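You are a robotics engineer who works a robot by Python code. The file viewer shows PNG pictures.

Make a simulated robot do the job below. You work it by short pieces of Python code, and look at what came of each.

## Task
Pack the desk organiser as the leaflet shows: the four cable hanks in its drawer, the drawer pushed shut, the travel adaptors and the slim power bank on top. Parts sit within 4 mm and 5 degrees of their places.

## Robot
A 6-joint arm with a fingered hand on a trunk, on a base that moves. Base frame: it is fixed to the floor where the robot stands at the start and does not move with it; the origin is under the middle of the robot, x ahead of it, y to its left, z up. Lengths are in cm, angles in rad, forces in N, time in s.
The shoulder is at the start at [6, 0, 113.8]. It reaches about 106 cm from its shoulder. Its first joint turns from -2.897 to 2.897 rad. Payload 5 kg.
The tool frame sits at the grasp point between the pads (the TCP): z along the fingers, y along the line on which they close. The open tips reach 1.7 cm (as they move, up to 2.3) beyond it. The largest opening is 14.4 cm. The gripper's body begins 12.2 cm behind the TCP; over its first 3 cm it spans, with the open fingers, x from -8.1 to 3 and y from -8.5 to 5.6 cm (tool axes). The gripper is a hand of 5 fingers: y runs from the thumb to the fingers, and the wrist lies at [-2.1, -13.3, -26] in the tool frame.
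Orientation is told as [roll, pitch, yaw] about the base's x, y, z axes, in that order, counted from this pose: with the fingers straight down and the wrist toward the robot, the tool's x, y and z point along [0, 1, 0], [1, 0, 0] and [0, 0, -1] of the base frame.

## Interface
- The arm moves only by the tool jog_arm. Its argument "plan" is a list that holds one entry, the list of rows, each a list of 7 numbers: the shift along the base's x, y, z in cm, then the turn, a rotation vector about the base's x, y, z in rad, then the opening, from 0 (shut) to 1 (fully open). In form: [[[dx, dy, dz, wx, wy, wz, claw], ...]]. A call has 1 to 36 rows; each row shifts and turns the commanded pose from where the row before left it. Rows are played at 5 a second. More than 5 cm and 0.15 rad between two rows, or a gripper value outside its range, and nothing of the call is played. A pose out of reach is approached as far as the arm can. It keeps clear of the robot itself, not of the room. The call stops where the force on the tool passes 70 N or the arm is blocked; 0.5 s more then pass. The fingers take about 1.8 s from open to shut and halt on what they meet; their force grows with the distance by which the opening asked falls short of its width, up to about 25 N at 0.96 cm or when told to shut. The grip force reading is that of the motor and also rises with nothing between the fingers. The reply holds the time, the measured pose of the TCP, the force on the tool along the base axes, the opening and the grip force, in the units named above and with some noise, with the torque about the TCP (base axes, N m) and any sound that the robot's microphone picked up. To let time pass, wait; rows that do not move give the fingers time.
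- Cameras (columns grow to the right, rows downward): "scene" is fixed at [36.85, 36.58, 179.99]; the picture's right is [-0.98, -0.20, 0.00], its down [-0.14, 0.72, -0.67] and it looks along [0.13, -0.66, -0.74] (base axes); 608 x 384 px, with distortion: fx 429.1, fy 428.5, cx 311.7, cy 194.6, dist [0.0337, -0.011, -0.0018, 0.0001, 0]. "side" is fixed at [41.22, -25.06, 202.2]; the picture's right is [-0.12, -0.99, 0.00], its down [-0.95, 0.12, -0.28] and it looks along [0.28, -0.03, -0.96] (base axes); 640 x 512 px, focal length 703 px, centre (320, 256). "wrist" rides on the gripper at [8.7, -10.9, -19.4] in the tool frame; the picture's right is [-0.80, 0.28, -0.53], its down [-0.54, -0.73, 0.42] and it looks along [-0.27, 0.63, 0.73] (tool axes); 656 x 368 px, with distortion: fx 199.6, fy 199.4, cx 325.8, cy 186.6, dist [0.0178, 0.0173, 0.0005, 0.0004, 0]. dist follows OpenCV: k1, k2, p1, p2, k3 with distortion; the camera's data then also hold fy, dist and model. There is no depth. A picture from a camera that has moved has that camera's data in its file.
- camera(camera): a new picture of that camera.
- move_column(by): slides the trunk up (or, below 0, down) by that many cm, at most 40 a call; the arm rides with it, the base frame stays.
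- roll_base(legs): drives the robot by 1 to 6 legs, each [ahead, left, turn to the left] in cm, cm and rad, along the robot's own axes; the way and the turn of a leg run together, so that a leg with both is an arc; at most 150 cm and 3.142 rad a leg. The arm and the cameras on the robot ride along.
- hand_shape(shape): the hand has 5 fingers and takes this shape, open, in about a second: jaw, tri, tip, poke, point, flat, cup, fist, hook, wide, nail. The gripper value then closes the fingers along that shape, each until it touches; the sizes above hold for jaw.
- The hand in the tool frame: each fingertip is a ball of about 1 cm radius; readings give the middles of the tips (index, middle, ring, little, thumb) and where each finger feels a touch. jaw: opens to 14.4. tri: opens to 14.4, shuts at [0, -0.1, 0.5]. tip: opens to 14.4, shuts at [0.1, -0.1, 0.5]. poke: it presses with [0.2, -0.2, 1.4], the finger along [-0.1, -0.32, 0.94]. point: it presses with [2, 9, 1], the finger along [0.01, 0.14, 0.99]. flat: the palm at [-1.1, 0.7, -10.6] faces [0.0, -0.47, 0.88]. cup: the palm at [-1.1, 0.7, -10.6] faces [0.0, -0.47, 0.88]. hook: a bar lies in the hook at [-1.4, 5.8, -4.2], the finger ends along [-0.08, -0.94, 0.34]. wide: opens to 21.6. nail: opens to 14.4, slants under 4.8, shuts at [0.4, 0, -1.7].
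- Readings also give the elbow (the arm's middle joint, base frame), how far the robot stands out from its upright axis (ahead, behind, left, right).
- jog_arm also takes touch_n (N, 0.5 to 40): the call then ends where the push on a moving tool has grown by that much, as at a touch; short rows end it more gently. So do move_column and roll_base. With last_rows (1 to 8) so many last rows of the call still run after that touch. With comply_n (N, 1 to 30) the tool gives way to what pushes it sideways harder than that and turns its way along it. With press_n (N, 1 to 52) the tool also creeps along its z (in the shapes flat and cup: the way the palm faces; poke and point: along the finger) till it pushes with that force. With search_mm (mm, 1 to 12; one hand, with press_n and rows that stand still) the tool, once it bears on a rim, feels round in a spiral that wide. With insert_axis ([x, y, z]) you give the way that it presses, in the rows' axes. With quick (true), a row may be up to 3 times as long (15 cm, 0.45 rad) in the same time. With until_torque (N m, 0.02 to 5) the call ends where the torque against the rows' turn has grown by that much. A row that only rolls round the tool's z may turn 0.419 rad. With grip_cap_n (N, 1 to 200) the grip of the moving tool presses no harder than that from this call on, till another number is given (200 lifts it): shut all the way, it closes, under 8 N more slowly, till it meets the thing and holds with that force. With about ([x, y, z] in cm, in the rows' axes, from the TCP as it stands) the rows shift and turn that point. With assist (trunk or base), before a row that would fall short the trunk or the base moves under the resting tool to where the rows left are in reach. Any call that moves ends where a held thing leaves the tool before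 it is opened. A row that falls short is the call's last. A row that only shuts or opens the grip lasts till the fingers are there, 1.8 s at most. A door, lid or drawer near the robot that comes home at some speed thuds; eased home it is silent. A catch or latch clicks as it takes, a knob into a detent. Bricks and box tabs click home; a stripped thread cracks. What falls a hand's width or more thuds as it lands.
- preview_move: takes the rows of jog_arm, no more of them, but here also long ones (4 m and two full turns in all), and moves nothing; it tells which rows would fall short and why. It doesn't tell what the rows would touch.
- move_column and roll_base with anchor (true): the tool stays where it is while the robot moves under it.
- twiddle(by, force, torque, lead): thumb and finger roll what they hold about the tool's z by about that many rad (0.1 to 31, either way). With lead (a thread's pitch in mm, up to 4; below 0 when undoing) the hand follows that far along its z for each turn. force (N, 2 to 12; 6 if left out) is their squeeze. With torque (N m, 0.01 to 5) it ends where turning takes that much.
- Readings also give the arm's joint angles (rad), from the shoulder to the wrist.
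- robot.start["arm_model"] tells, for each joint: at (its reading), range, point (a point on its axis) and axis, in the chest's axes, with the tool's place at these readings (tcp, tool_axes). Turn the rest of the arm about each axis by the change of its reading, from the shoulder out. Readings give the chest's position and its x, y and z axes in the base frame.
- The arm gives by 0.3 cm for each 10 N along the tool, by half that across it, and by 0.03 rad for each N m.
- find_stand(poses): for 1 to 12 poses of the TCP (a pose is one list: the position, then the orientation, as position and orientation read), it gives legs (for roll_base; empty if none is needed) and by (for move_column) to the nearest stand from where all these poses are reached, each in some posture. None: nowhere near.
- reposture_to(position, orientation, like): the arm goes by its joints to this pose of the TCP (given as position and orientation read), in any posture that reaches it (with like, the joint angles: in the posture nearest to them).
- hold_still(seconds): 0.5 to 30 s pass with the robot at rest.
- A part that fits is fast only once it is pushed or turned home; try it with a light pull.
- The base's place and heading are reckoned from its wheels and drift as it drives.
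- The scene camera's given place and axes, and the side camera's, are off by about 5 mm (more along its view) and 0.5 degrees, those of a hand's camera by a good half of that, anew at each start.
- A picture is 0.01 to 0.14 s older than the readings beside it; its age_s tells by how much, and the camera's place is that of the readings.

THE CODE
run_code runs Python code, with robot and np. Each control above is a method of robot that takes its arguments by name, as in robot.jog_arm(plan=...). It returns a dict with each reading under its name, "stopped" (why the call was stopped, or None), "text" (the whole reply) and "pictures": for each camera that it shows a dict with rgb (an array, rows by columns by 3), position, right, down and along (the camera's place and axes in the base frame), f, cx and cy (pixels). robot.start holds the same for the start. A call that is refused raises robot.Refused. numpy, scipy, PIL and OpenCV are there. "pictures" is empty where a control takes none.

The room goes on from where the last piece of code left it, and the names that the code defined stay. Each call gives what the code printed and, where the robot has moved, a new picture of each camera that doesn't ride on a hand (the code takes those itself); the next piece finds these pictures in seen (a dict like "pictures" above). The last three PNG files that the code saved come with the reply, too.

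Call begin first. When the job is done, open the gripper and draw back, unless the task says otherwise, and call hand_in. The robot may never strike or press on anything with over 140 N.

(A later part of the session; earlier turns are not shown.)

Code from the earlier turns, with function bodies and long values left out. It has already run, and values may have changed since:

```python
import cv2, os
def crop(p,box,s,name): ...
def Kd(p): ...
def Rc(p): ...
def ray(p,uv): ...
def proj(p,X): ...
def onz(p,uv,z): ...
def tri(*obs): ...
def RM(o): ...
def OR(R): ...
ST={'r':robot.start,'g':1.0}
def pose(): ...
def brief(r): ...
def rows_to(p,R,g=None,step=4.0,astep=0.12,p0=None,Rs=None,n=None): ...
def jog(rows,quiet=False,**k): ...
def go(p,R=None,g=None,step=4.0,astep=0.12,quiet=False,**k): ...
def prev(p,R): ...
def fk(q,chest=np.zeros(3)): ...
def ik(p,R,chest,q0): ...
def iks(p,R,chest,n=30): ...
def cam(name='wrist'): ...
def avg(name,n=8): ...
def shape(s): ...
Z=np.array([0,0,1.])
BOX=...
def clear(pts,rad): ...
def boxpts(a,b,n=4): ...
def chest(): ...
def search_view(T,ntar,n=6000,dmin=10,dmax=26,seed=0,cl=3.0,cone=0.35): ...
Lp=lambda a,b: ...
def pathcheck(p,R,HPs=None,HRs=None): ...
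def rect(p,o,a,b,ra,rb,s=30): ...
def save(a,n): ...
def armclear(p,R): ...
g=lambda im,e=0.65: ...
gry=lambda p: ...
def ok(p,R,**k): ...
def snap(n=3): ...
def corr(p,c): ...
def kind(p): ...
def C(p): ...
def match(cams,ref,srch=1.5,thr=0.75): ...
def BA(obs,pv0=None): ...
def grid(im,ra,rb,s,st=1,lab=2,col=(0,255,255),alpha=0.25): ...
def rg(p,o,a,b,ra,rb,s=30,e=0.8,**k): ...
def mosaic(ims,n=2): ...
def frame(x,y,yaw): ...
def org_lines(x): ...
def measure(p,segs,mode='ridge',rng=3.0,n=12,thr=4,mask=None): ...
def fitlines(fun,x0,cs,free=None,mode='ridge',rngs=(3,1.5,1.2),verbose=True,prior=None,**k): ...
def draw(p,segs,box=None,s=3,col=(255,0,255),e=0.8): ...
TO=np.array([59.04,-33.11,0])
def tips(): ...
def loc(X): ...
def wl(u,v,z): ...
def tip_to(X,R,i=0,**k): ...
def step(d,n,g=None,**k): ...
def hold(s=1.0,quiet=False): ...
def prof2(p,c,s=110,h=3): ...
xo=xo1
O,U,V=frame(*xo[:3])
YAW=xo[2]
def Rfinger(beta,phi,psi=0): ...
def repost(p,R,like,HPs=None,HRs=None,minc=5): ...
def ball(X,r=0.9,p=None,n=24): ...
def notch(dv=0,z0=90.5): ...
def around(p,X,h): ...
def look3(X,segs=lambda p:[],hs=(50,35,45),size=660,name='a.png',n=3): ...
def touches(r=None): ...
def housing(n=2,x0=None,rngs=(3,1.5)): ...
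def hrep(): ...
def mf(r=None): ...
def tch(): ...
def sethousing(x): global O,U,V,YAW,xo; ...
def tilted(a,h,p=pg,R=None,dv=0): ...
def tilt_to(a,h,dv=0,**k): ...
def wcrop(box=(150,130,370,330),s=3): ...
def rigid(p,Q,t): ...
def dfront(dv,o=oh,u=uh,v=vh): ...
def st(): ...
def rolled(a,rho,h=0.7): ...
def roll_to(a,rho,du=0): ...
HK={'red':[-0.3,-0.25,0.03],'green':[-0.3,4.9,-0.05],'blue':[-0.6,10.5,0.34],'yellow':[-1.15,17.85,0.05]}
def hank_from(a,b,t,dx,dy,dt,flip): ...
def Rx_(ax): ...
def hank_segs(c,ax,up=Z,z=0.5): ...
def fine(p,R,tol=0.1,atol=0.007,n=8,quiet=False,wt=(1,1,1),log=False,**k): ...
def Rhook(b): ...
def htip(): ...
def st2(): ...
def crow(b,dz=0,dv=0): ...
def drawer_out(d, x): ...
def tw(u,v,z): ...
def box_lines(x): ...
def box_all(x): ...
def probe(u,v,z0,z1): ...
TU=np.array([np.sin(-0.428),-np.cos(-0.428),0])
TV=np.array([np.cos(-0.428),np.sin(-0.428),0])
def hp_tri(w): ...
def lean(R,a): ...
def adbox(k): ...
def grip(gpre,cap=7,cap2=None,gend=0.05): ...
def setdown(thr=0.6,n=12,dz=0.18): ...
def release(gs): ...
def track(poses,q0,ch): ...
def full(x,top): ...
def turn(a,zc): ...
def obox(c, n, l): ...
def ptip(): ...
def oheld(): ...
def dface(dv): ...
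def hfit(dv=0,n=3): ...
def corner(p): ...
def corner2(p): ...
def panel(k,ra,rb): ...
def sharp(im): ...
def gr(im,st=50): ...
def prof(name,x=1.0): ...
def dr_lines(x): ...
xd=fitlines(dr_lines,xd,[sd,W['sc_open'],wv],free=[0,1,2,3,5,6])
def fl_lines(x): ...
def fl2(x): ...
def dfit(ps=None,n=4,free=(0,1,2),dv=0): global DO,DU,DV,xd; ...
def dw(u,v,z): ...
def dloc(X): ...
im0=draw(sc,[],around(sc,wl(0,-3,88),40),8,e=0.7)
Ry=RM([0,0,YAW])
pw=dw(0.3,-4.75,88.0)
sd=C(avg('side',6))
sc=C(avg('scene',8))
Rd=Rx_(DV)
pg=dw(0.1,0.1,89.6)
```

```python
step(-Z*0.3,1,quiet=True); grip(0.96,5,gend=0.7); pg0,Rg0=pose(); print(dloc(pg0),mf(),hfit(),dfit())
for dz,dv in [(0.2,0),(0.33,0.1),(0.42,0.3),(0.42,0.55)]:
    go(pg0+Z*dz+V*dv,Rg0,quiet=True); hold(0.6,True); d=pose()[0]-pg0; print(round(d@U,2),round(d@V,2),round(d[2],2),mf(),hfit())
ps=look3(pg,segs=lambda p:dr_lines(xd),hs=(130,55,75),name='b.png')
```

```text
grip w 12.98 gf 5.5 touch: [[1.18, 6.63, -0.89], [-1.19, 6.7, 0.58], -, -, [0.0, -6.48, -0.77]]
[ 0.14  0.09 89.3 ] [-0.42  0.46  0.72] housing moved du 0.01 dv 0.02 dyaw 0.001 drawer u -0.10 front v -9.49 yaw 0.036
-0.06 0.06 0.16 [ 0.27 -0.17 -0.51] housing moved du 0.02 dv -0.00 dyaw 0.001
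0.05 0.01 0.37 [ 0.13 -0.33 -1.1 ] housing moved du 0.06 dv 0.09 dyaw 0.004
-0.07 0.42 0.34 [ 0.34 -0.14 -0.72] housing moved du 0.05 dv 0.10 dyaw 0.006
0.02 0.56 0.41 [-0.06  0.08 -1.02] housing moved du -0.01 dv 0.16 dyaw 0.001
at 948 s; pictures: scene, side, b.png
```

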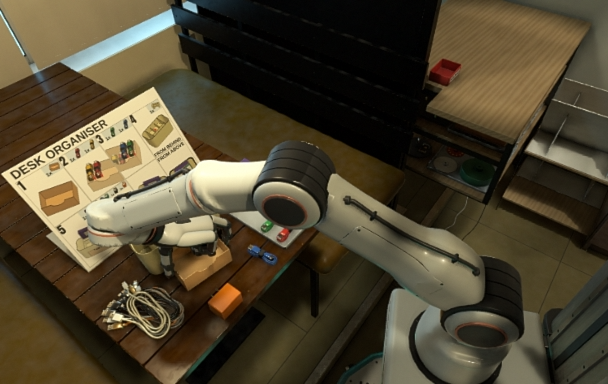

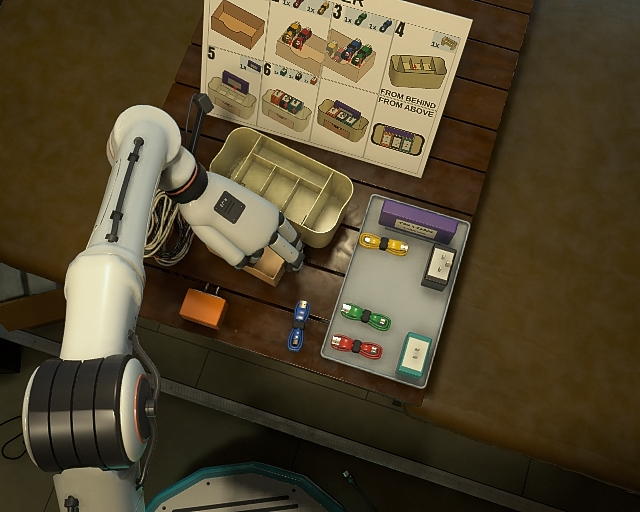

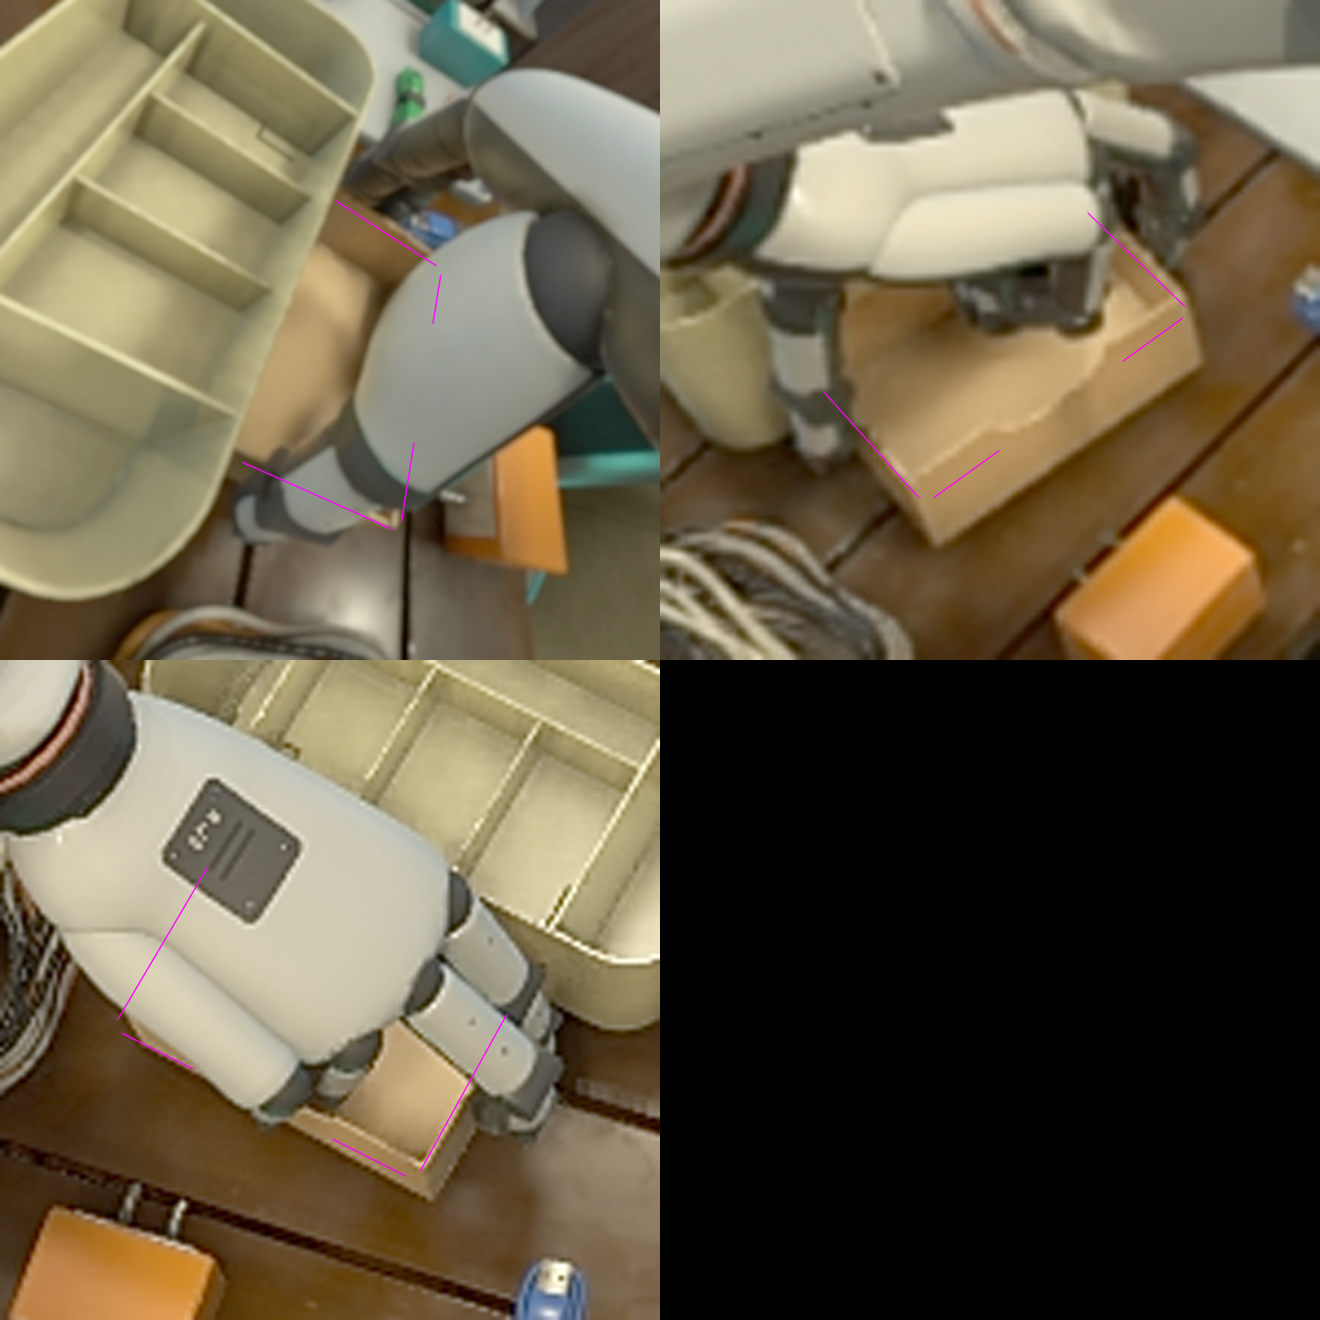

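```python
for dz,dv in [(0.25,0.6),(0.22,0.85),(0.2,1.1),(0.1,1.1)]:
    go(pg0+Z*dz+V*dv,Rg0,quiet=True); hold(0.6,True); d=pose()[0]-pg0; print(round(d@U,2),round(d@V,2),round(d[2],2),mf(),hfit(),tch())
release([0.97,1.0]); step(Z*8,6,quiet=True)
Rd=Rx_(V); go(wl(5,-11,97),Rd,quiet=True); wv=C(snap(4))
go(tw(-30,-3,104),Rd,quiet=True); hold(0.5,True); sd=C(avg('side',8)); print(hfit(n=6),dfit([sd,wv],dv=0.8,free=(0,1,2,5,6)),xd)
save(mosaic([cv2.resize(draw(p,dr_lines(xd),around(p,wl(0,-4,88),h),660/(2*h),e=0.7),(660,660)) for p,h in [(sd,60),(wv,130)]]),'a.png')
```

```text
0.05 0.5 0.29 [-0.06 -0.16 -1.  ] housing moved du 0.06 dv -0.15 dyaw 0.007 touch: [[1.33, 6.53, -0.86], [-1.31, 6.55, 0.62], -, -, [0.03, -6.53, -0.71]]
0.07 0.86 0.26 [-0.04 -0.14 -0.42] housing moved du 0.01 dv -0.01 dyaw 0.002 touch: [[1.34, 6.58, -0.9], [-1.25, 6.62, 0.6], -, -, [0.12, -6.5, -0.76]]
-0.13 1.1 0.24 [ 0.42 -0.36 -0.73] housing moved du -0.08 dv 0.02 dyaw -0.006 touch: [[1.31, 6.56, -0.8], [-1.29, 6.64, 0.66], -, -, [0.16, -6.48, -0.67]]
0.02 1.21 0.02 [ 0.02 -0.24 -0.33] housing moved du -0.00 dv 0.00 dyaw -0.000 touch: [[1.34, 6.56, -0.88], [-1.3, 6.62, 0.64], -, -, [0.09, -6.48, -0.69]]
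released 13.83 None
housing moved du 0.01 dv -0.01 dyaw 0.001 drawer u -0.16 front v -8.35 yaw -0.012 [ 79.14 -18.52  -0.62   6.47   4.9   90.38  -0.1 ]
at 965 s; pictures: scene, side, a.png
```

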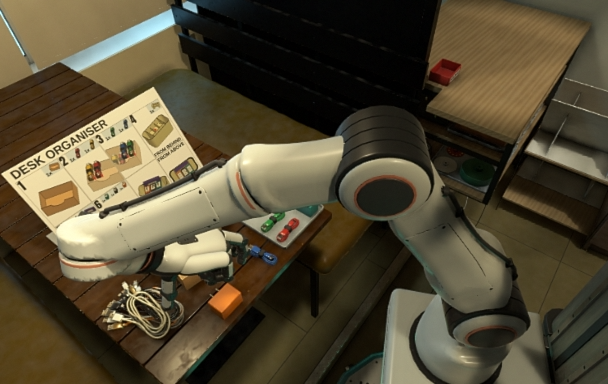

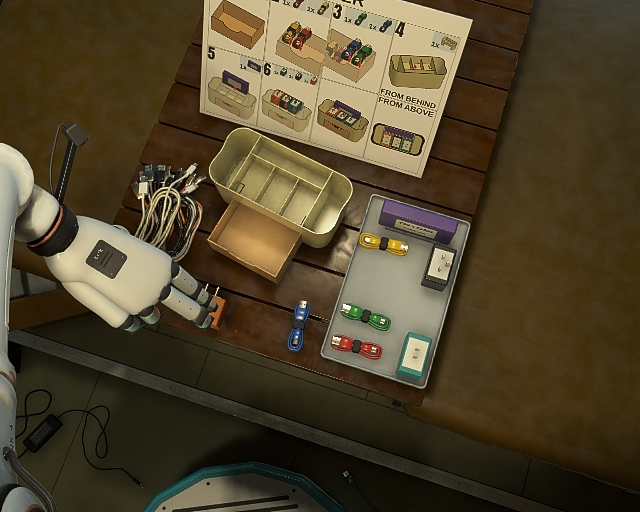

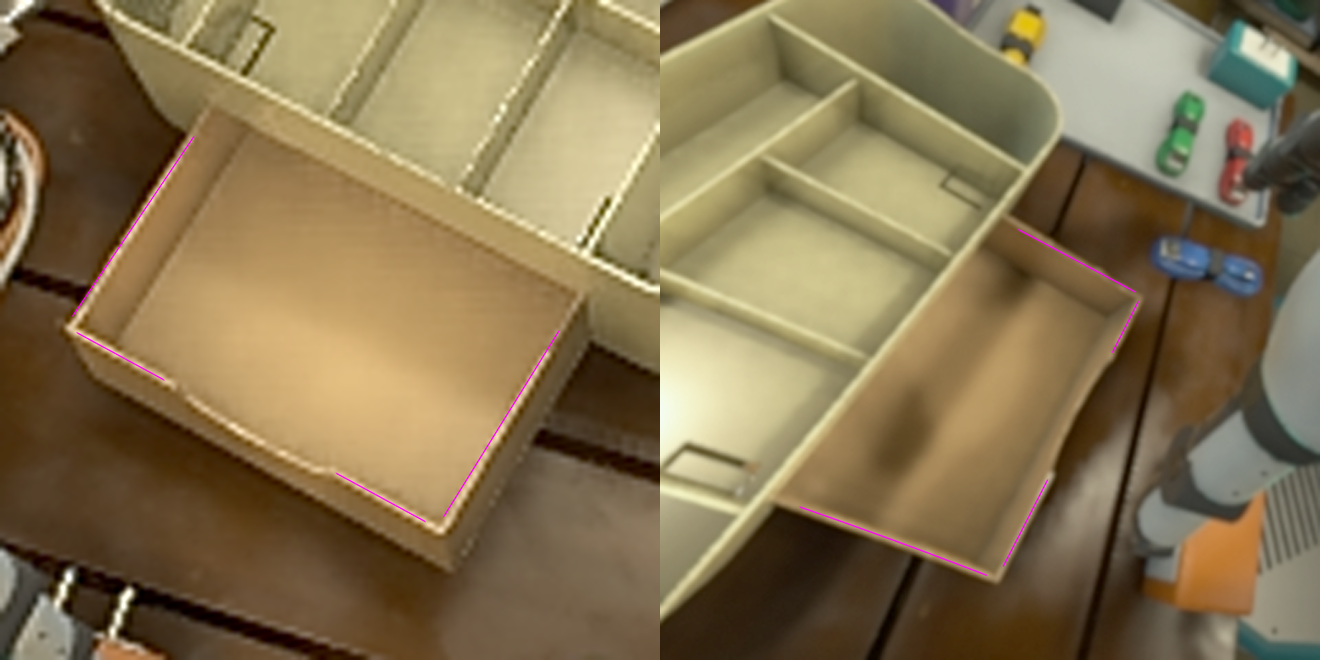

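```python
xd[5]=90.12; xd[6]=0.015; print(dfit([sd,wv]))
def hank_marks(p,c,ax,zt):
    # centres of strap, big plug and small plug in a picture, on the plane of the hank's top
    ay=np.cross(Z,ax); s=20; o=np.array([c[0],c[1],zt])
    im=rect(p,o,ax,ay,(-5.2,5.2),(-2,2),s).astype(float); return im
cY=tw(-0.8,18.0,87.35)
Rt=RM([0,0,-0.428]); go(tw(-4,2,106),Rt,quiet=True); shape('point'); hold(0.5,True)
pt=tip_to(cY+Z*0.9,Rt); print(ok(pt+Z*8,Rt)); go(pt+Z*8,Rt,quiet=True); go(pt+Z*1.5,Rt,quiet=True); fine(pt+Z*1.0,Rt,tol=0.12,n=3)
ps=look3(cY,segs=lambda p:hank_segs(cY-Z*1.05,-TU),hs=(70,35,45),name='b.png')
```

```text
drawer u -0.16 front v -8.40 yaw -0.011
True
fine: err [0.06 0.1  0.07] [-0.001, -0.002, 0.0] it 3
at 976 s; pictures: scene, side, b.png
```

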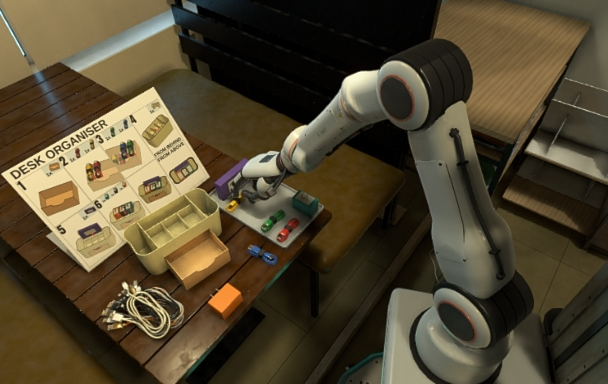

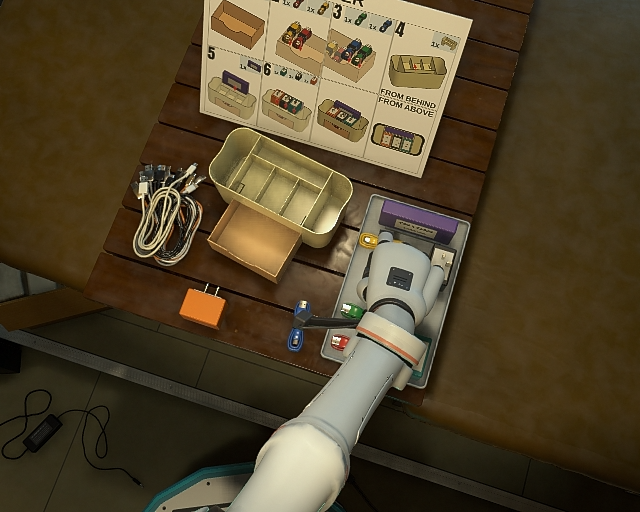

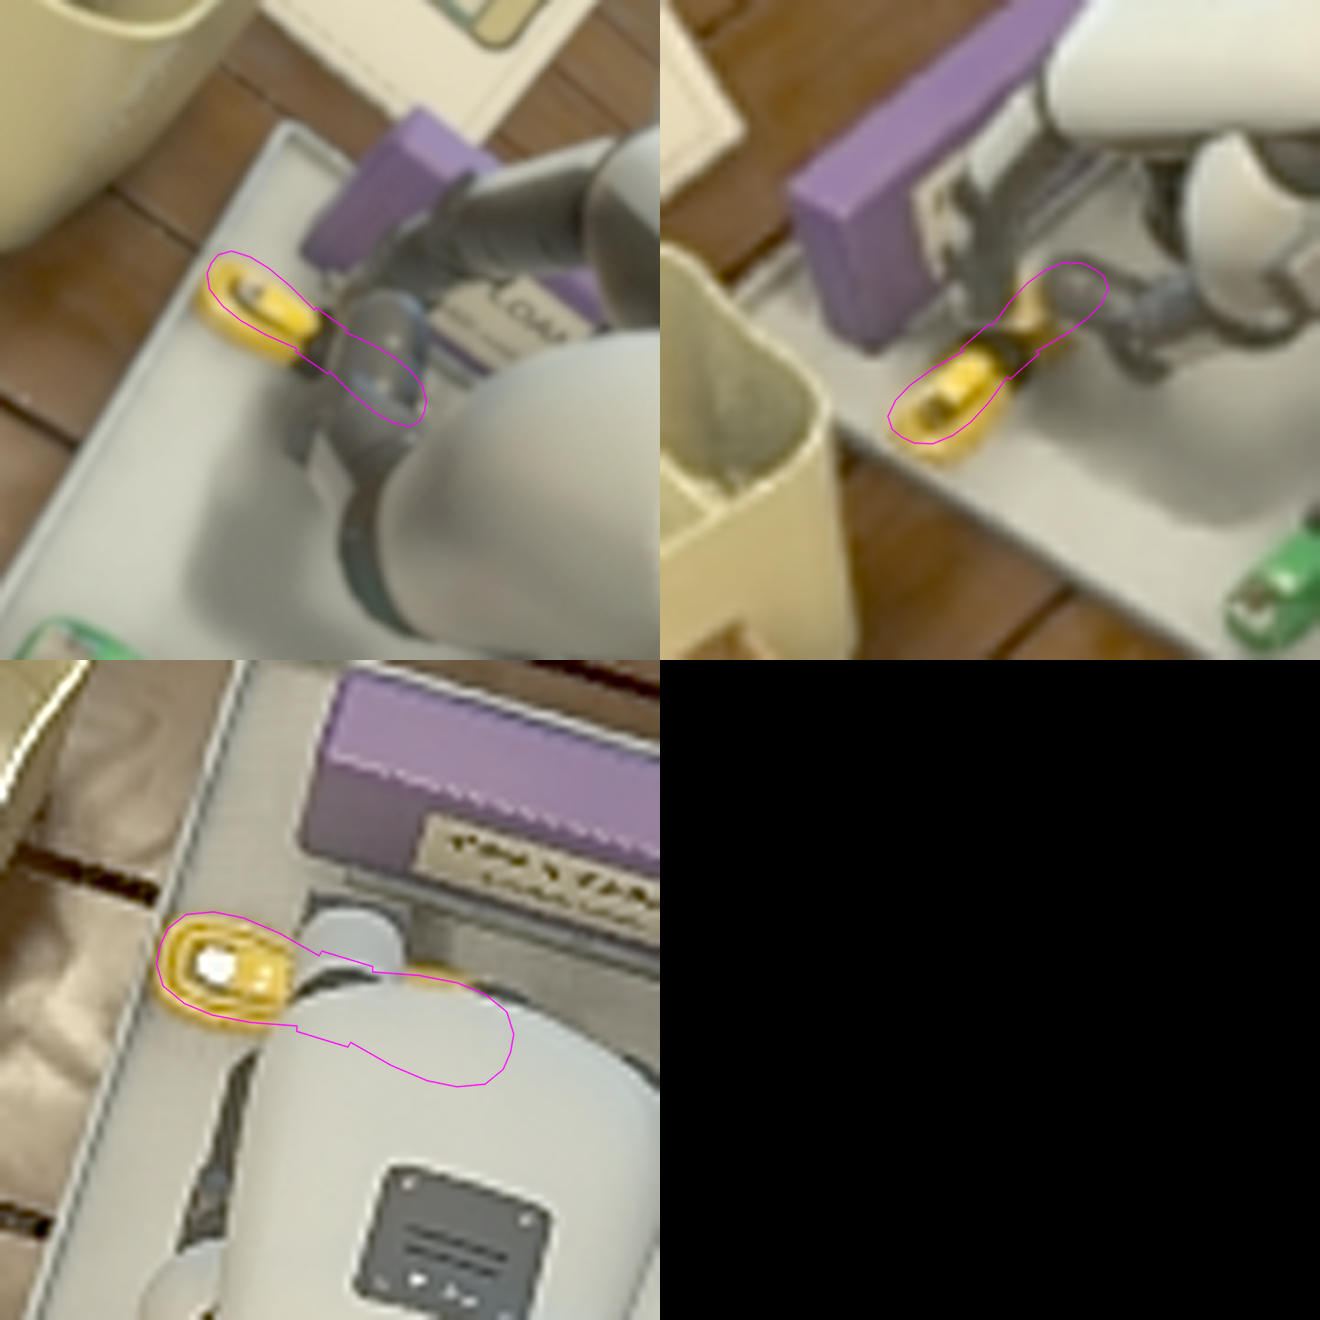

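```python
def tl(X): X=np.array(X); return np.stack([(X-TO)@TU,(X-TO)@TV,X[...,2]],-1)
hold(1.5,True); F0=mf()
for i in range(12):
    step(-Z*0.17,1,quiet=True); hold(0.5,True); print(tl(tips()[0]),mf()-F0,tch())
    if (mf()-F0)[2]>1.5: break
for i in range(3):
    step(-TV*0.5+TU*0.07,2,quiet=True); hold(0.6,True); print(tl(tips()[0]),mf()-F0,tch())
ps=look3(cY,segs=lambda p:hank_segs(cY-Z*1.05,-TU),hs=(70,35,45),name='b.png')
```

```text
[-0.86 17.98 89.1 ] [-0.17 -0.33  0.35] None
[-0.87 17.92 88.98] [ 0.03 -0.11  0.24] None
[-0.89 17.98 88.85] [ 0.41 -0.37 -0.66] None
[-0.81 18.03 88.63] [ 0.19 -0.34  0.44] None
[-0.96 18.02 88.37] [ 0.1  -0.11 -0.15] None
[-0.73 17.98 88.29] [ 0.36 -0.5   0.19] None
[-0.89 18.11 88.26] [-0.28 -0.55  1.12] touch: [[1.85, 8.89, 0.96], -, -, -, -]
[-0.74 17.91 88.06] [0.13 0.07 2.42] touch: [[1.98, 8.88, 0.78], -, -, -, -]
[-0.8  17.64 88.27] [-0.36  0.3   3.07] touch: [[1.99, 8.86, 0.79], -, -, -, -]
[-0.65 17.08 88.02] [-0.08  0.08  2.4 ] touch: [[2.11, 8.94, 0.81], -, -, -, -]
[-0.58 16.43 88.19] [-0.03  0.34  2.17] touch: [[1.95, 8.85, 0.81], -, -, -, -]
at 992 s; pictures: scene, side, b.png
```

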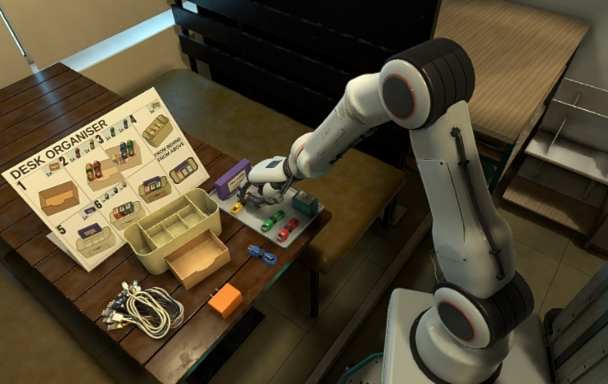

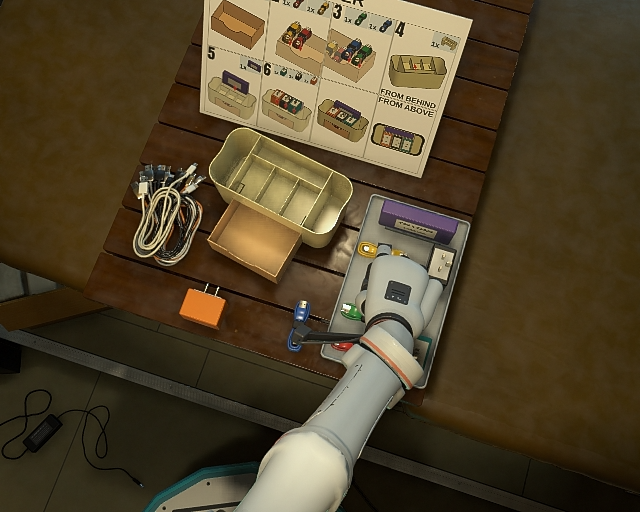

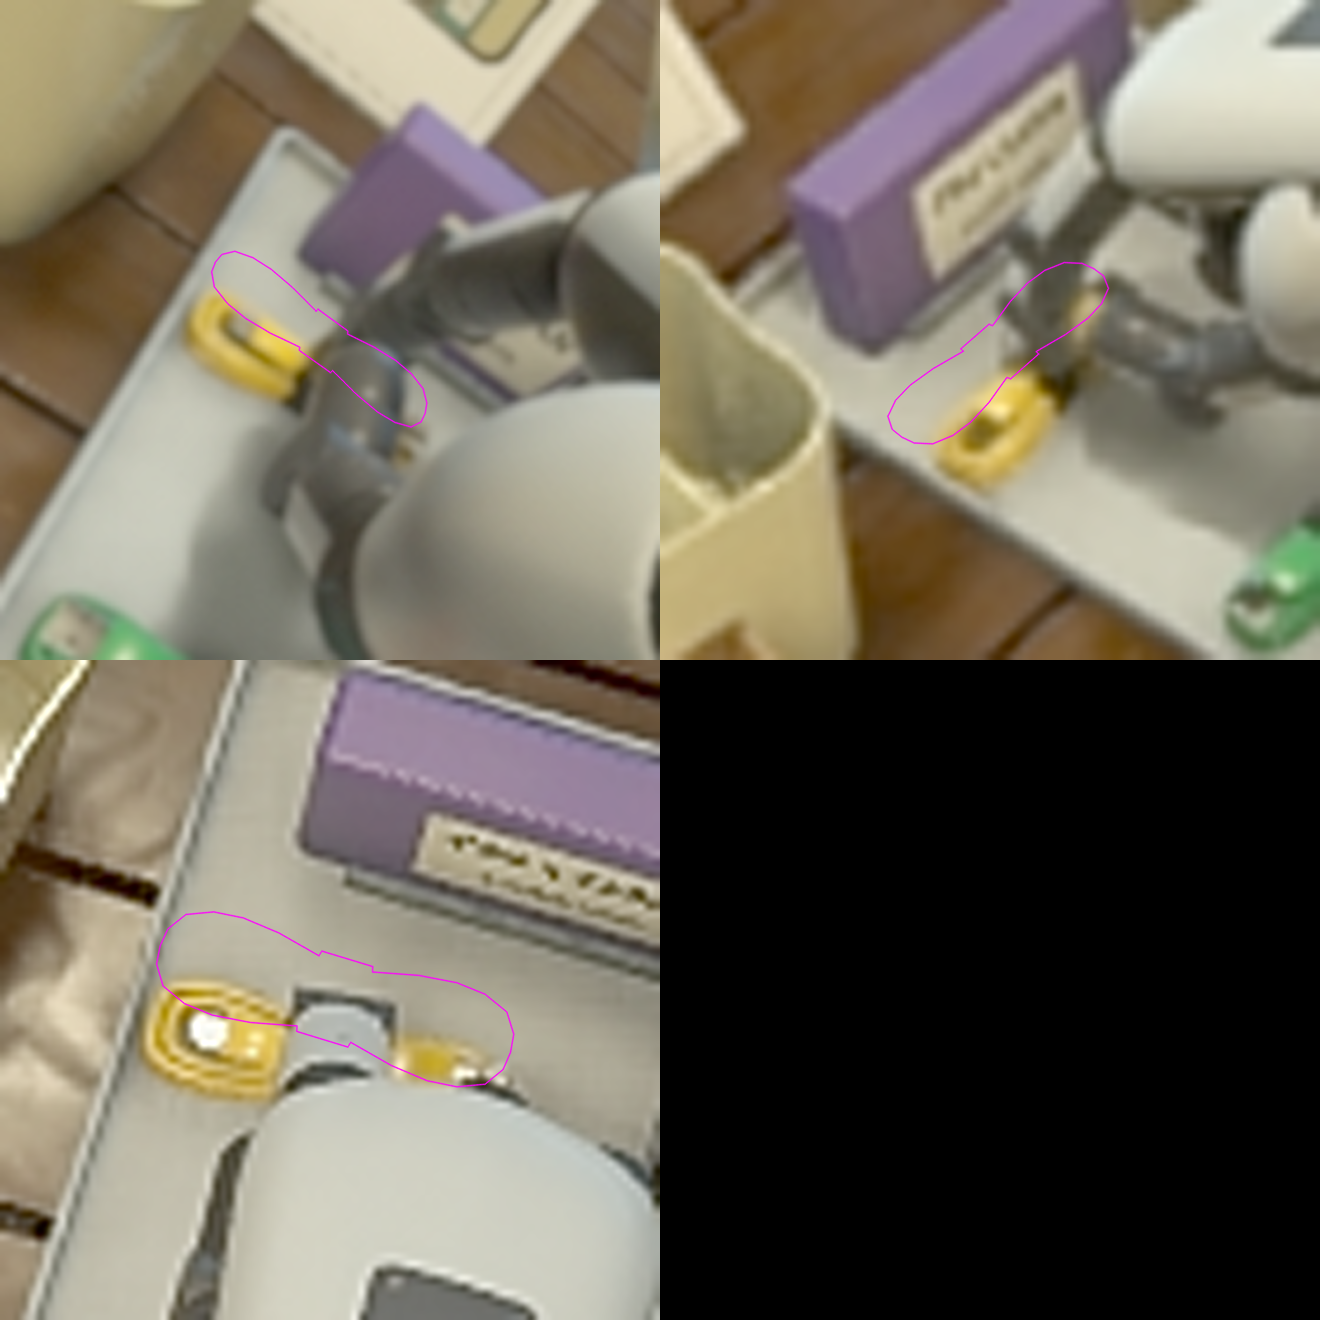

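```python
for i in range(4):
    t=tl(tips()[0]); d=np.array([1.0,13.0])-t[:2]; d=d/(4-i)
    step(d[0]*TU+d[1]*TV,3,quiet=True); hold(0.5,True); print(tl(tips()[0]),mf()-F0)
ims=[]; ps=C(snap(2)); ims.append(rg(ps,tw(0,0,87.2),TU,TV,(-6,8),(7,19),40,e=0.8))
p,R=pose(); tp=tips()[0]-Z*0.8
r=jog([[0,0,0,0,0,-0.06,ST['g']]]*6,about=[float(v) for v in tp-p]); hold(0.6,True); print(tl(tips()[0]),mf()-F0)
step(Z*4,4,quiet=True)
ps=C(snap(2)); ims.append(rg(ps,tw(0,0,87.2),TU,TV,(-6,8),(7,19),40,e=0.8))
save(mosaic(ims),'a.png')
```

```text
[-0.   15.62 88.26] [-0.32  0.37  3.1 ]
[ 0.15 14.88 88.25] [-0.29  0.25  2.43]
[ 0.45 13.67 88.28] [-0.34 -0.19  3.16]
[ 1.15 13.15 88.1 ] [-0.61 -0.1   2.97]
pos [ 62.32 -35.79  88.02] ori [0.01, -0.011, -0.642] F [-0.6, -1.2, 4.0] T [-0.17, -0.33, 0.01] w 0.01 gf 0.1 stop None
[ 1.14 13.29 88.08] [-0.15 -0.51  2.97]
at 1004 s; pictures: scene, side, a.png
```

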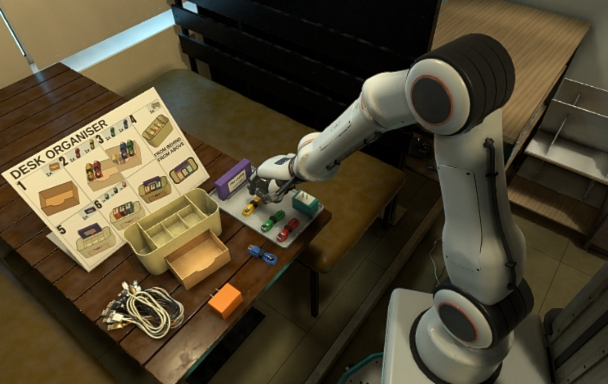

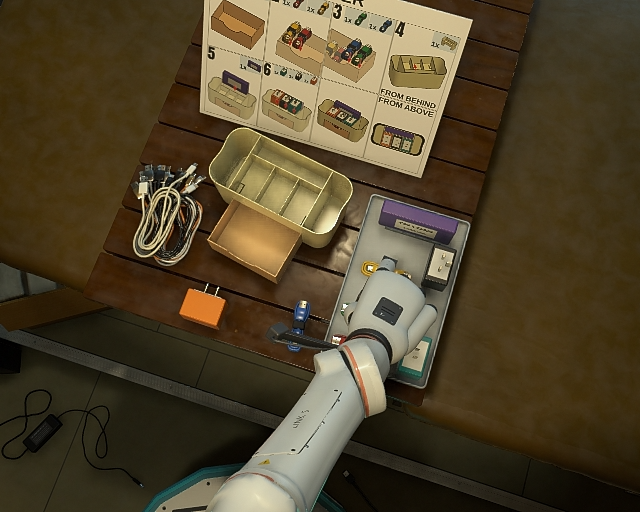

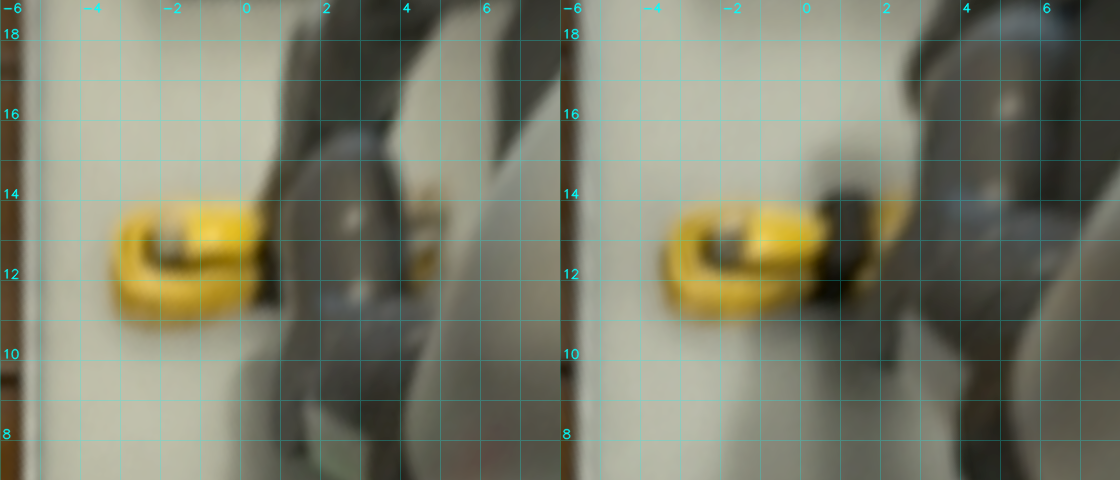

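```python
print(r['text'][:600])
step(Z*8,4,quiet=True); print(OR(pose()[1]),ST['r']['joint angles'],chest())
def scan(p,yaws,dz=0,q0=None):
    q=np.array(ST['r']['joint angles']) if q0 is None else q0; out=[]
    for y in yaws:
        q,e=ik(p,RM([0,0,y]),chest()+Z*dz,q); out.append('%.1f:%.2f/%.2f/%.2f/%.2f%s'%(y,q[3],q[4],q[5],q[6],'' if e<0.05 else '!'))
    print(dz,' '.join(out))
pY=tw(1,13,87.2)
for dz in (0,-12,-22):
    scan(pY,np.arange(-0.8,1.3,0.2),dz); scan(pY,np.arange(-0.8,-3.8,-0.4),dz)
```

```text
clock: 1000.8
position: [62.32, -35.79, 88.02]
orientation: [0.01, -0.011, -0.642]
ft_force: [-0.6, -1.2, 4.0]
wrist_torque: [-0.17, -0.33, 0.01]
width: 0.01
grip_force: 0.1
shape: point
fingertips: [[1.89, 8.91, 0.02], [-1.43, -1.06, -8.12], [-3.51, -1.37, -8.89], [-5.23, -1.39, -9.48], [2.48, 4.35, -3.78]]
touch: [[1.89, 8.95, 0.83], -, -, -, -]
joint angles: [0.698, 0.408, 0.0, 2.213, 2.82, 0.166, -2.944]
elbow: [31.67, -14.37, 147.71]
out of reach, approached as far as the arm can: row 5 (row 5: joint 4, 6 at its end (1 is at the shoulder); short by 0.5 cm and 0.052 rad)
joints allow a tur
[-0.01 -0.01 -0.65] [0.691, 0.279, 0.0, 2.22, 2.194, 0.033, -2.244] [ 12.21  -3.08 116.71]
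0 -0.8:1.93/1.55/-0.14/-1.32 -0.6:1.92/1.91/0.04/-1.97 -0.4:1.89/1.39/0.21/-1.74 -0.2:1.84/1.18/0.39/-1.81 -0.0:1.76/1.00/0.56/-1.91 0.2:1.67/0.84/0.74/-2.02 0.4:1.57/0.69/0.91/-2.14 0.6:1.45/0.54/1.09/-2.26 0.8:1.33/0.40/1.27/-2.40 1.0:1.20/0.25/1.46/-2.54 1.2:1.05/0.10/1.64/-2.70
0 -0.8:1.93/1.55/-0.14/-1.32 -1.2:1.87/2.00/-0.48/-1.18 -1.6:1.74/2.35/-0.83/-0.96 -2.0:1.53/2.67/-1.18/-0.71 -2.4:1.40/2.86/-1.41/-0.39! -2.8:1.46/2.86/-1.37/-0.05! -3.2:1.54/2.86/-1.26/0.26! -3.6:1.63/2.86/-1.10/0.57!
-12 -0.8:1.91/2.75/-0.31/-2.45 -0.6:1.94/2.86/-0.22/-2.77! -0.4:1.96/2.86/-0.16/-2.95! -0.2:1.99/2.76/-0.11/-3.00! -0.0:1.74/0.65/0.71/-1.59 0.2:1.65/0.59/0.89/-1.79 0.4:1.55/0.50/1.08/-1.98 0.6:1.43/0.39/1.27/-2.15 0.8:1.31/0.27/1.46/-2.32 1.0:1.17/0.14/1.65/-2.50 1.2:1.03/0.00/1.84/-2.69
-12 -0.8:1.91/2.75/-0.31/-2.45 -1.2:1.85/2.44/-0.62/-1.61 -1.6:1.72/2.58/-0.99/-1.17 -2.0:1.51/2.81/-1.37/-0.81 -2.4:1.48/2.86/-1.50/-0.41! -2.8:1.53/2.86/-1.49/-0.07! -3.2:1.61/2.86/-1.39/0.25! -3.6:1.69/2.86/-1.23/0.59!
-22 -0.8:1.85/2.86/-0.53/-2.45! -0.6:1.89/2.86/-0.42/-2.66! -0.4:1.92/2.86/-0.35/-2.84! -0.2:1.94/2.86/-0.32/-3.00! -0.0:1.91/2.83/-0.37/-3.00! 0.2:1.56/0.41/1.07/-1.66 0.4:1.45/0.35/1.26/-1.87 0.6:1.33/0.27/1.45/-2.07 0.8:1.20/0.16/1.65/-2.27 1.0:1.05/0.04/1.86/-2.48 1.2:0.89/-0.12/2.08/-2.71
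-22 -0.8:1.85/2.86/-0.53/-2.45! -1.2:1.76/2.71/-0.81/-1.81 -1.6:1.62/2.75/-1.18/-1.29 -2.0:1.48/2.86/-1.50/-0.85! -2.4:1.48/2.86/-1.61/-0.44! -2.8:1.53/2.86/-1.60/-0.09! -3.2:1.60/2.86/-1.52/0.24! -3.6:1.68/2.86/-1.37/0.59!
at 1005 s; pictures: scene, side
```

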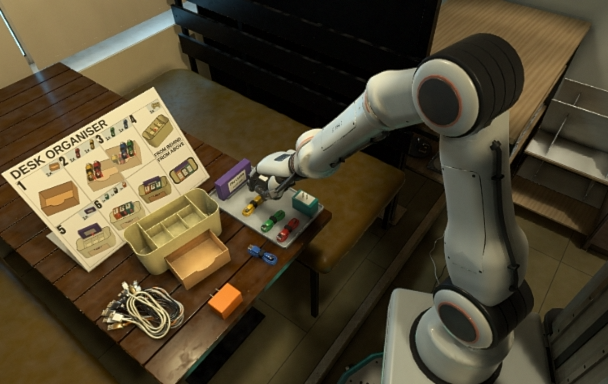

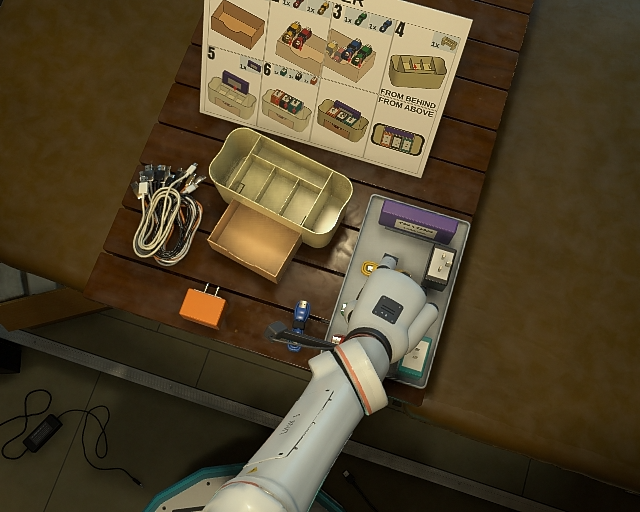

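```python
def hank_lines(x):
    # x: cx,cy,heading toward big plug, floor z
    a=np.array([np.cos(x[2]),np.sin(x[2]),0]); b=np.cross(Z,a); c=np.array([x[0],x[1],0.])
    P_=lambda i,j,z:c+a*i+b*j+Z*(x[3]+z); L=[]
    for s in (1,-1): L.append((P_(0.62*s,-0.4,1.95),P_(0.62*s,0.4,1.95)))
    for s in (1,-1):
        for t in (1,-1): L+=[(P_(1.5*s,1.1*t,0.7),P_(2.5*s,1.25*t,0.7)),(P_(2.5*s,1.25*t,0.7),P_(3.3*s,1.18*t,0.7))]
    return L
def hank_draw(x):
    a=np.array([np.cos(x[2]),np.sin(x[2]),0]); b=np.cross(Z,a); c=np.array([x[0],x[1],0.]); P_=lambda i,j,z:c+a*i+b*j+Z*(x[3]+z)
    L=hank_segs(c+Z*x[3],a,z=0.7)
    for (i0,i1,j,z) in [(-0.62,0.62,1.03,2.05),(2.9,4.15,0.6,1.8),(-3.25,-2.55,0.42,1.7)]:
        q=[P_(i0,-j,z),P_(i1,-j,z),P_(i1,j,z),P_(i0,j,z)]; L+=list(zip(q,q[1:]+q[:1]))
    return L
def hkfit(x0,ps,rngs=(3,2,1.5),verbose=True): return fitlines(hank_lines,x0,ps,free=[0,1,2],mode='edge',rngs=rngs,verbose=verbose,n=5)
def hkshow(x,ps,s=55):
    a=np.array([np.cos(x[2]),np.sin(x[2]),0]); ims=[]
    for p in ps:
        X=np.array([x[0],x[1],x[3]+1]); h=int(np.ceil(5.3*p['f']/np.linalg.norm(X-p['position'])))
        ims.append(cv2.resize(draw(p,hank_draw(x),around(p,X,h),440/(2*h),e=0.7),(440,440)))
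    return ims
q_=np.array([0.3,0.3,0,1.9,-1.0,1.2,1.8])
repost(tw(-26,-4,108),Rx_(V),q_); hold(0.5,True); sd=C(avg('side',8))
hdg=lambda v:float(np.arctan2(v[1],v[0]))
HK={}
for nm,c,h,zf in [('yellow',tw(1.05,13.1,0),hdg(TU)+0.06,85.3),('green',tw(-0.05,5.0,0),hdg(-TU)-0.05,85.3),('red',tw(-0.05,-0.25,0),hdg(-TU)+0.06,85.3),('blue',tw(-10.15,0.2,0),hdg(TV)+0.09,85.0)]:
    HK[nm]=hkfit([c[0],c[1],h,zf],[sd]); print(nm,tl([HK[nm][0],HK[nm][1],0]))
save(mosaic([hkshow(HK[k],[sd])[0] for k in HK]),'a.png')
```

```text
joint path clearance 4.1 [-0.14  0.35  0.    1.68 -1.08  1.93  1.8 ]
Traceback (most recent call last):
  File "code123", line 23, in <module>
    repost(tw(-26,-4,108),Rx_(V),q_); hold(0.5,True); sd=C(avg('side',8))
    ~~~~~~^^^^^^^^^^^^^^^^^^^^^^^^^^
  File "code36", line 7, in repost
    print('joint path clearance',round(min(m),1),q); assert min(m)>minc
                                                            ^^^^^^^^^^^
AssertionError
at 1005 s; pictures: none, as the robot has not moved
```

```python
step(Z*10-TV*3,4); print(ST['r']['joint angles'],BOX)
repost(tw(-26,-4,110),Rx_(V),q_); hold(0.5,True); sd=C(avg('side',8))
hdg=lambda v:float(np.arctan2(v[1],v[0]))
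HK={}
for nm,c,h,zf in [('yellow',tw(1.05,13.1,0),hdg(TU)+0.06,85.3),('green',tw(-0.05,5.0,0),hdg(-TU)-0.05,85.3),('red',tw(-0.05,-0.25,0),hdg(-TU)+0.06,85.3),('blue',tw(-10.15,0.2,0),hdg(TV)+0.09,85.0)]:
    HK[nm]=hkfit([c[0],c[1],h,zf],[sd]); print(nm,tl([HK[nm][0],HK[nm][1],0]))
save(mosaic([hkshow(HK[k],[sd])[0] for k in HK]),'a.png')
```

```text
pos [ 61.87 -35.51  94.12] ori [-0.006, -0.021, -0.648] F [0.6, 0.3, -0.2] T [0.05, -0.04, -0.01] w 13.63 gf 0.0 stop None
[0.689, 0.25, 0.0, 2.234, 2.079, 0.023, -2.124] [(array([ 86.25, -23.71,  90.  ]), array([[-0.57, -0.82,  0.  ],
       [ 0.82, -0.57,  0.  ],
       [ 0.  ,  0.  ,  1.  ]]), array([11.5 ,  5.55,  4.8 ])), (array([102.18, -32.95,  98.79]), array([[-0.43, -0.9 ,  0.  ],
       [ 0.44, -0.21,  0.87],
       [-0.79,  0.37,  0.49]]), array([21.01, 15.35,  0.5 ])), (array([107.24, -35.87,  80.  ]), array([[-0.42, -0.91,  0.  ],
       [ 0.91, -0.42,  0.  ],
       [ 0.  ,  0.  ,  1.  ]]), array([30.5, 51.2,  5. ])), (array([ 63.27, -45.04,  88.5 ]), array([[-0.42, -0.91,  0.  ],
       [ 0.91, -0.42,  0.  ],
       [ 0.  ,  0.  ,  1.  ]]), array([ 2. , 11.2,  3.8])), (array([ 77, -46,  89]), array([[-0.42, -0.91,  0.  ],
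       [ 0.91, -0.42,  0.  ],
       [ 0.  ,  0.  ,  1.  ]]), array([7. , 2. , 4.5])), (array([ 67.44, -36.39,  86.1 ]), array([[-0.42, -0.91,  0.  ],
       [ 0.91, -0.42,  0.  ],
       [ 0.  ,  0.  ,  1.  ]]), array([ 5.5, 12. ,  1.2])), (array([86.35, -2.15, 87.  ]), array([[-0.42, -0.91,  0.  ],
       [ 0.91, -0.42,  0.  ],
       [ 0.  ,  0.  ,  1.  ]]), array([7. , 9.5, 2. ]))]
joint path clearance 4.8 [-0.14  0.33  0.    1.65 -1.11  1.99  1.75]
Traceback (most recent call last):
  File "code124", line 2, in <module>
    repost(tw(-26,-4,110),Rx_(V),q_); hold(0.5,True); sd=C(avg('side',8))
    ~~~~~~^^^^^^^^^^^^^^^^^^^^^^^^^^
  File "code36", line 7, in repost
    print('joint path clearance',round(min(m),1),q); assert min(m)>minc
                                                            ^^^^^^^^^^^
AssertionError
at 1006 s; pictures: scene, side
```

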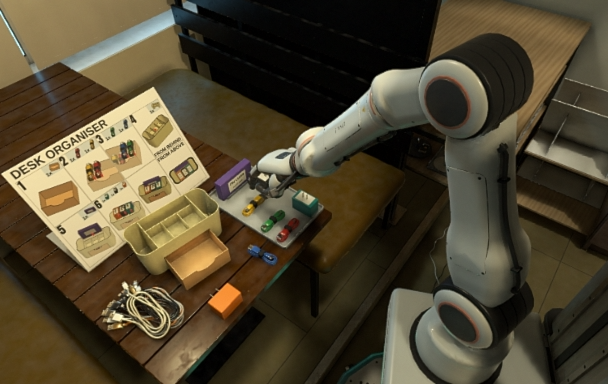

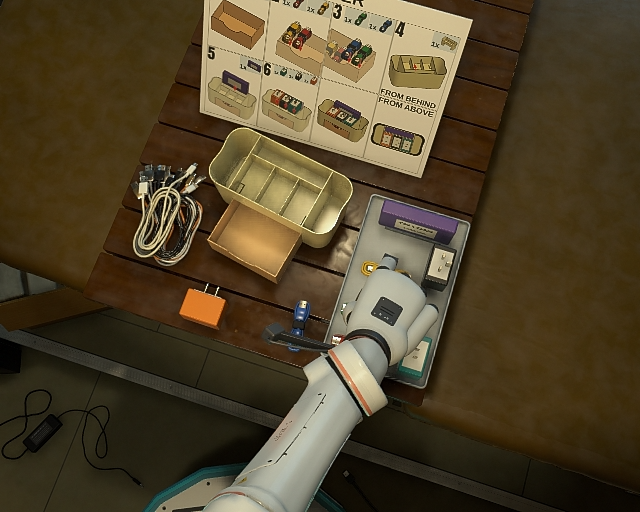

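```python
print(ST['r']['text']); print(ST['g'])
p,R=pose()
for d,y in [((0,0,12),-0.65),((0,0,12),-0.3),((0,0,12),0.0),((0,0,12),-1.0)]:
    print(y,robot.preview_move(plan=[rows_to(p+np.array(d),RM([0,0,y]))])['text'][:400])
```

```text
clock: 1005.8
position: [61.87, -35.51, 94.12]
orientation: [-0.006, -0.021, -0.648]
ft_force: [0.6, 0.3, -0.2]
wrist_torque: [0.05, -0.04, -0.01]
width: 13.63
grip_force: 0.0
shape: point
fingertips: [[1.9, 8.92, -0.03], [-1.43, -1.06, -8.12], [-3.51, -1.37, -8.89], [-5.23, -1.39, -9.48], [2.48, 4.35, -3.78]]
joint angles: [0.689, 0.25, 0.0, 2.234, 2.079, 0.023, -2.124]
elbow: [27.81, -11.02, 150.06]
out of reach, approached as far as the arm can: row 1 (row 1: the arm can't take that pose from this posture; short by 1.6 cm and 0.0 rad)
joints allow a turn about the tool's z of: [1.571, -2.094]
trunk travel left (down, up): [-57.6, 1.4]
robot x, y, heading: [11.98, -2.66, 0.0]
stands out: [59.5, 31.9, 31.9, 41.6]
chest position: [12.21, -3.08, 116.71]
chest axes: [[1.0, 0.0022, -0.0006], [-0.0022, 1.0, 0.0004], [0.0006, -0.0004, 1.0]]
1.0
-0.65 would fall short: row 1, 2, 3 (row 1: the arm can't take that pose from this posture; short by 3.7 cm and 0.017 rad; another posture of the arm reaches the last pose; with assist the robot looks for a place from which the rows are in reach)
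fingertips at the last pose, as now bent (base frame): [[70.1, -39.5, 106.1], [60.2, -36.2, 114.2], [58.7, -37.6, 115.0], [57.6, -39.0, 115.6], [66.9, -36.3, 1
-0.3 would fall short: row 1, 2 (row 1: the arm can't take that pose from this posture; short by 3.8 cm and 0.105 rad; another posture of the arm reaches the last pose; with assist the robot looks for a place from which the rows are in reach)
fingertips at the last pose, as now bent (base frame): [[71.0, -36.5, 106.0], [60.5, -36.7, 114.2], [59.5, -38.6, 114.9], [59.0, -40.3, 115.6], [66.8, -34.6, 109.
0.0 would fall short: row 1, 2, 3 (row 1: the arm can't take that pose from this posture; short by 1.9 cm and 0.105 rad; another posture of the arm reaches the last pose; with assist the robot looks for a place from which the rows are in reach)
fingertips at the last pose, as now bent (base frame): [[70.8, -33.8, 106.1], [60.9, -37.1, 114.2], [60.5, -39.2, 114.9], [60.5, -41.0, 115.6], [66.3, -33.2, 1
-1.0 every row is in reach
fingertips at the last pose, as now bent (base frame): [[68.3, -42.1, 106.1], [60.2, -35.6, 114.2], [58.2, -36.4, 115.0], [56.7, -37.3, 115.6], [66.4, -38.0, 109.8]]
at 1006 s; pictures: scene, side
```

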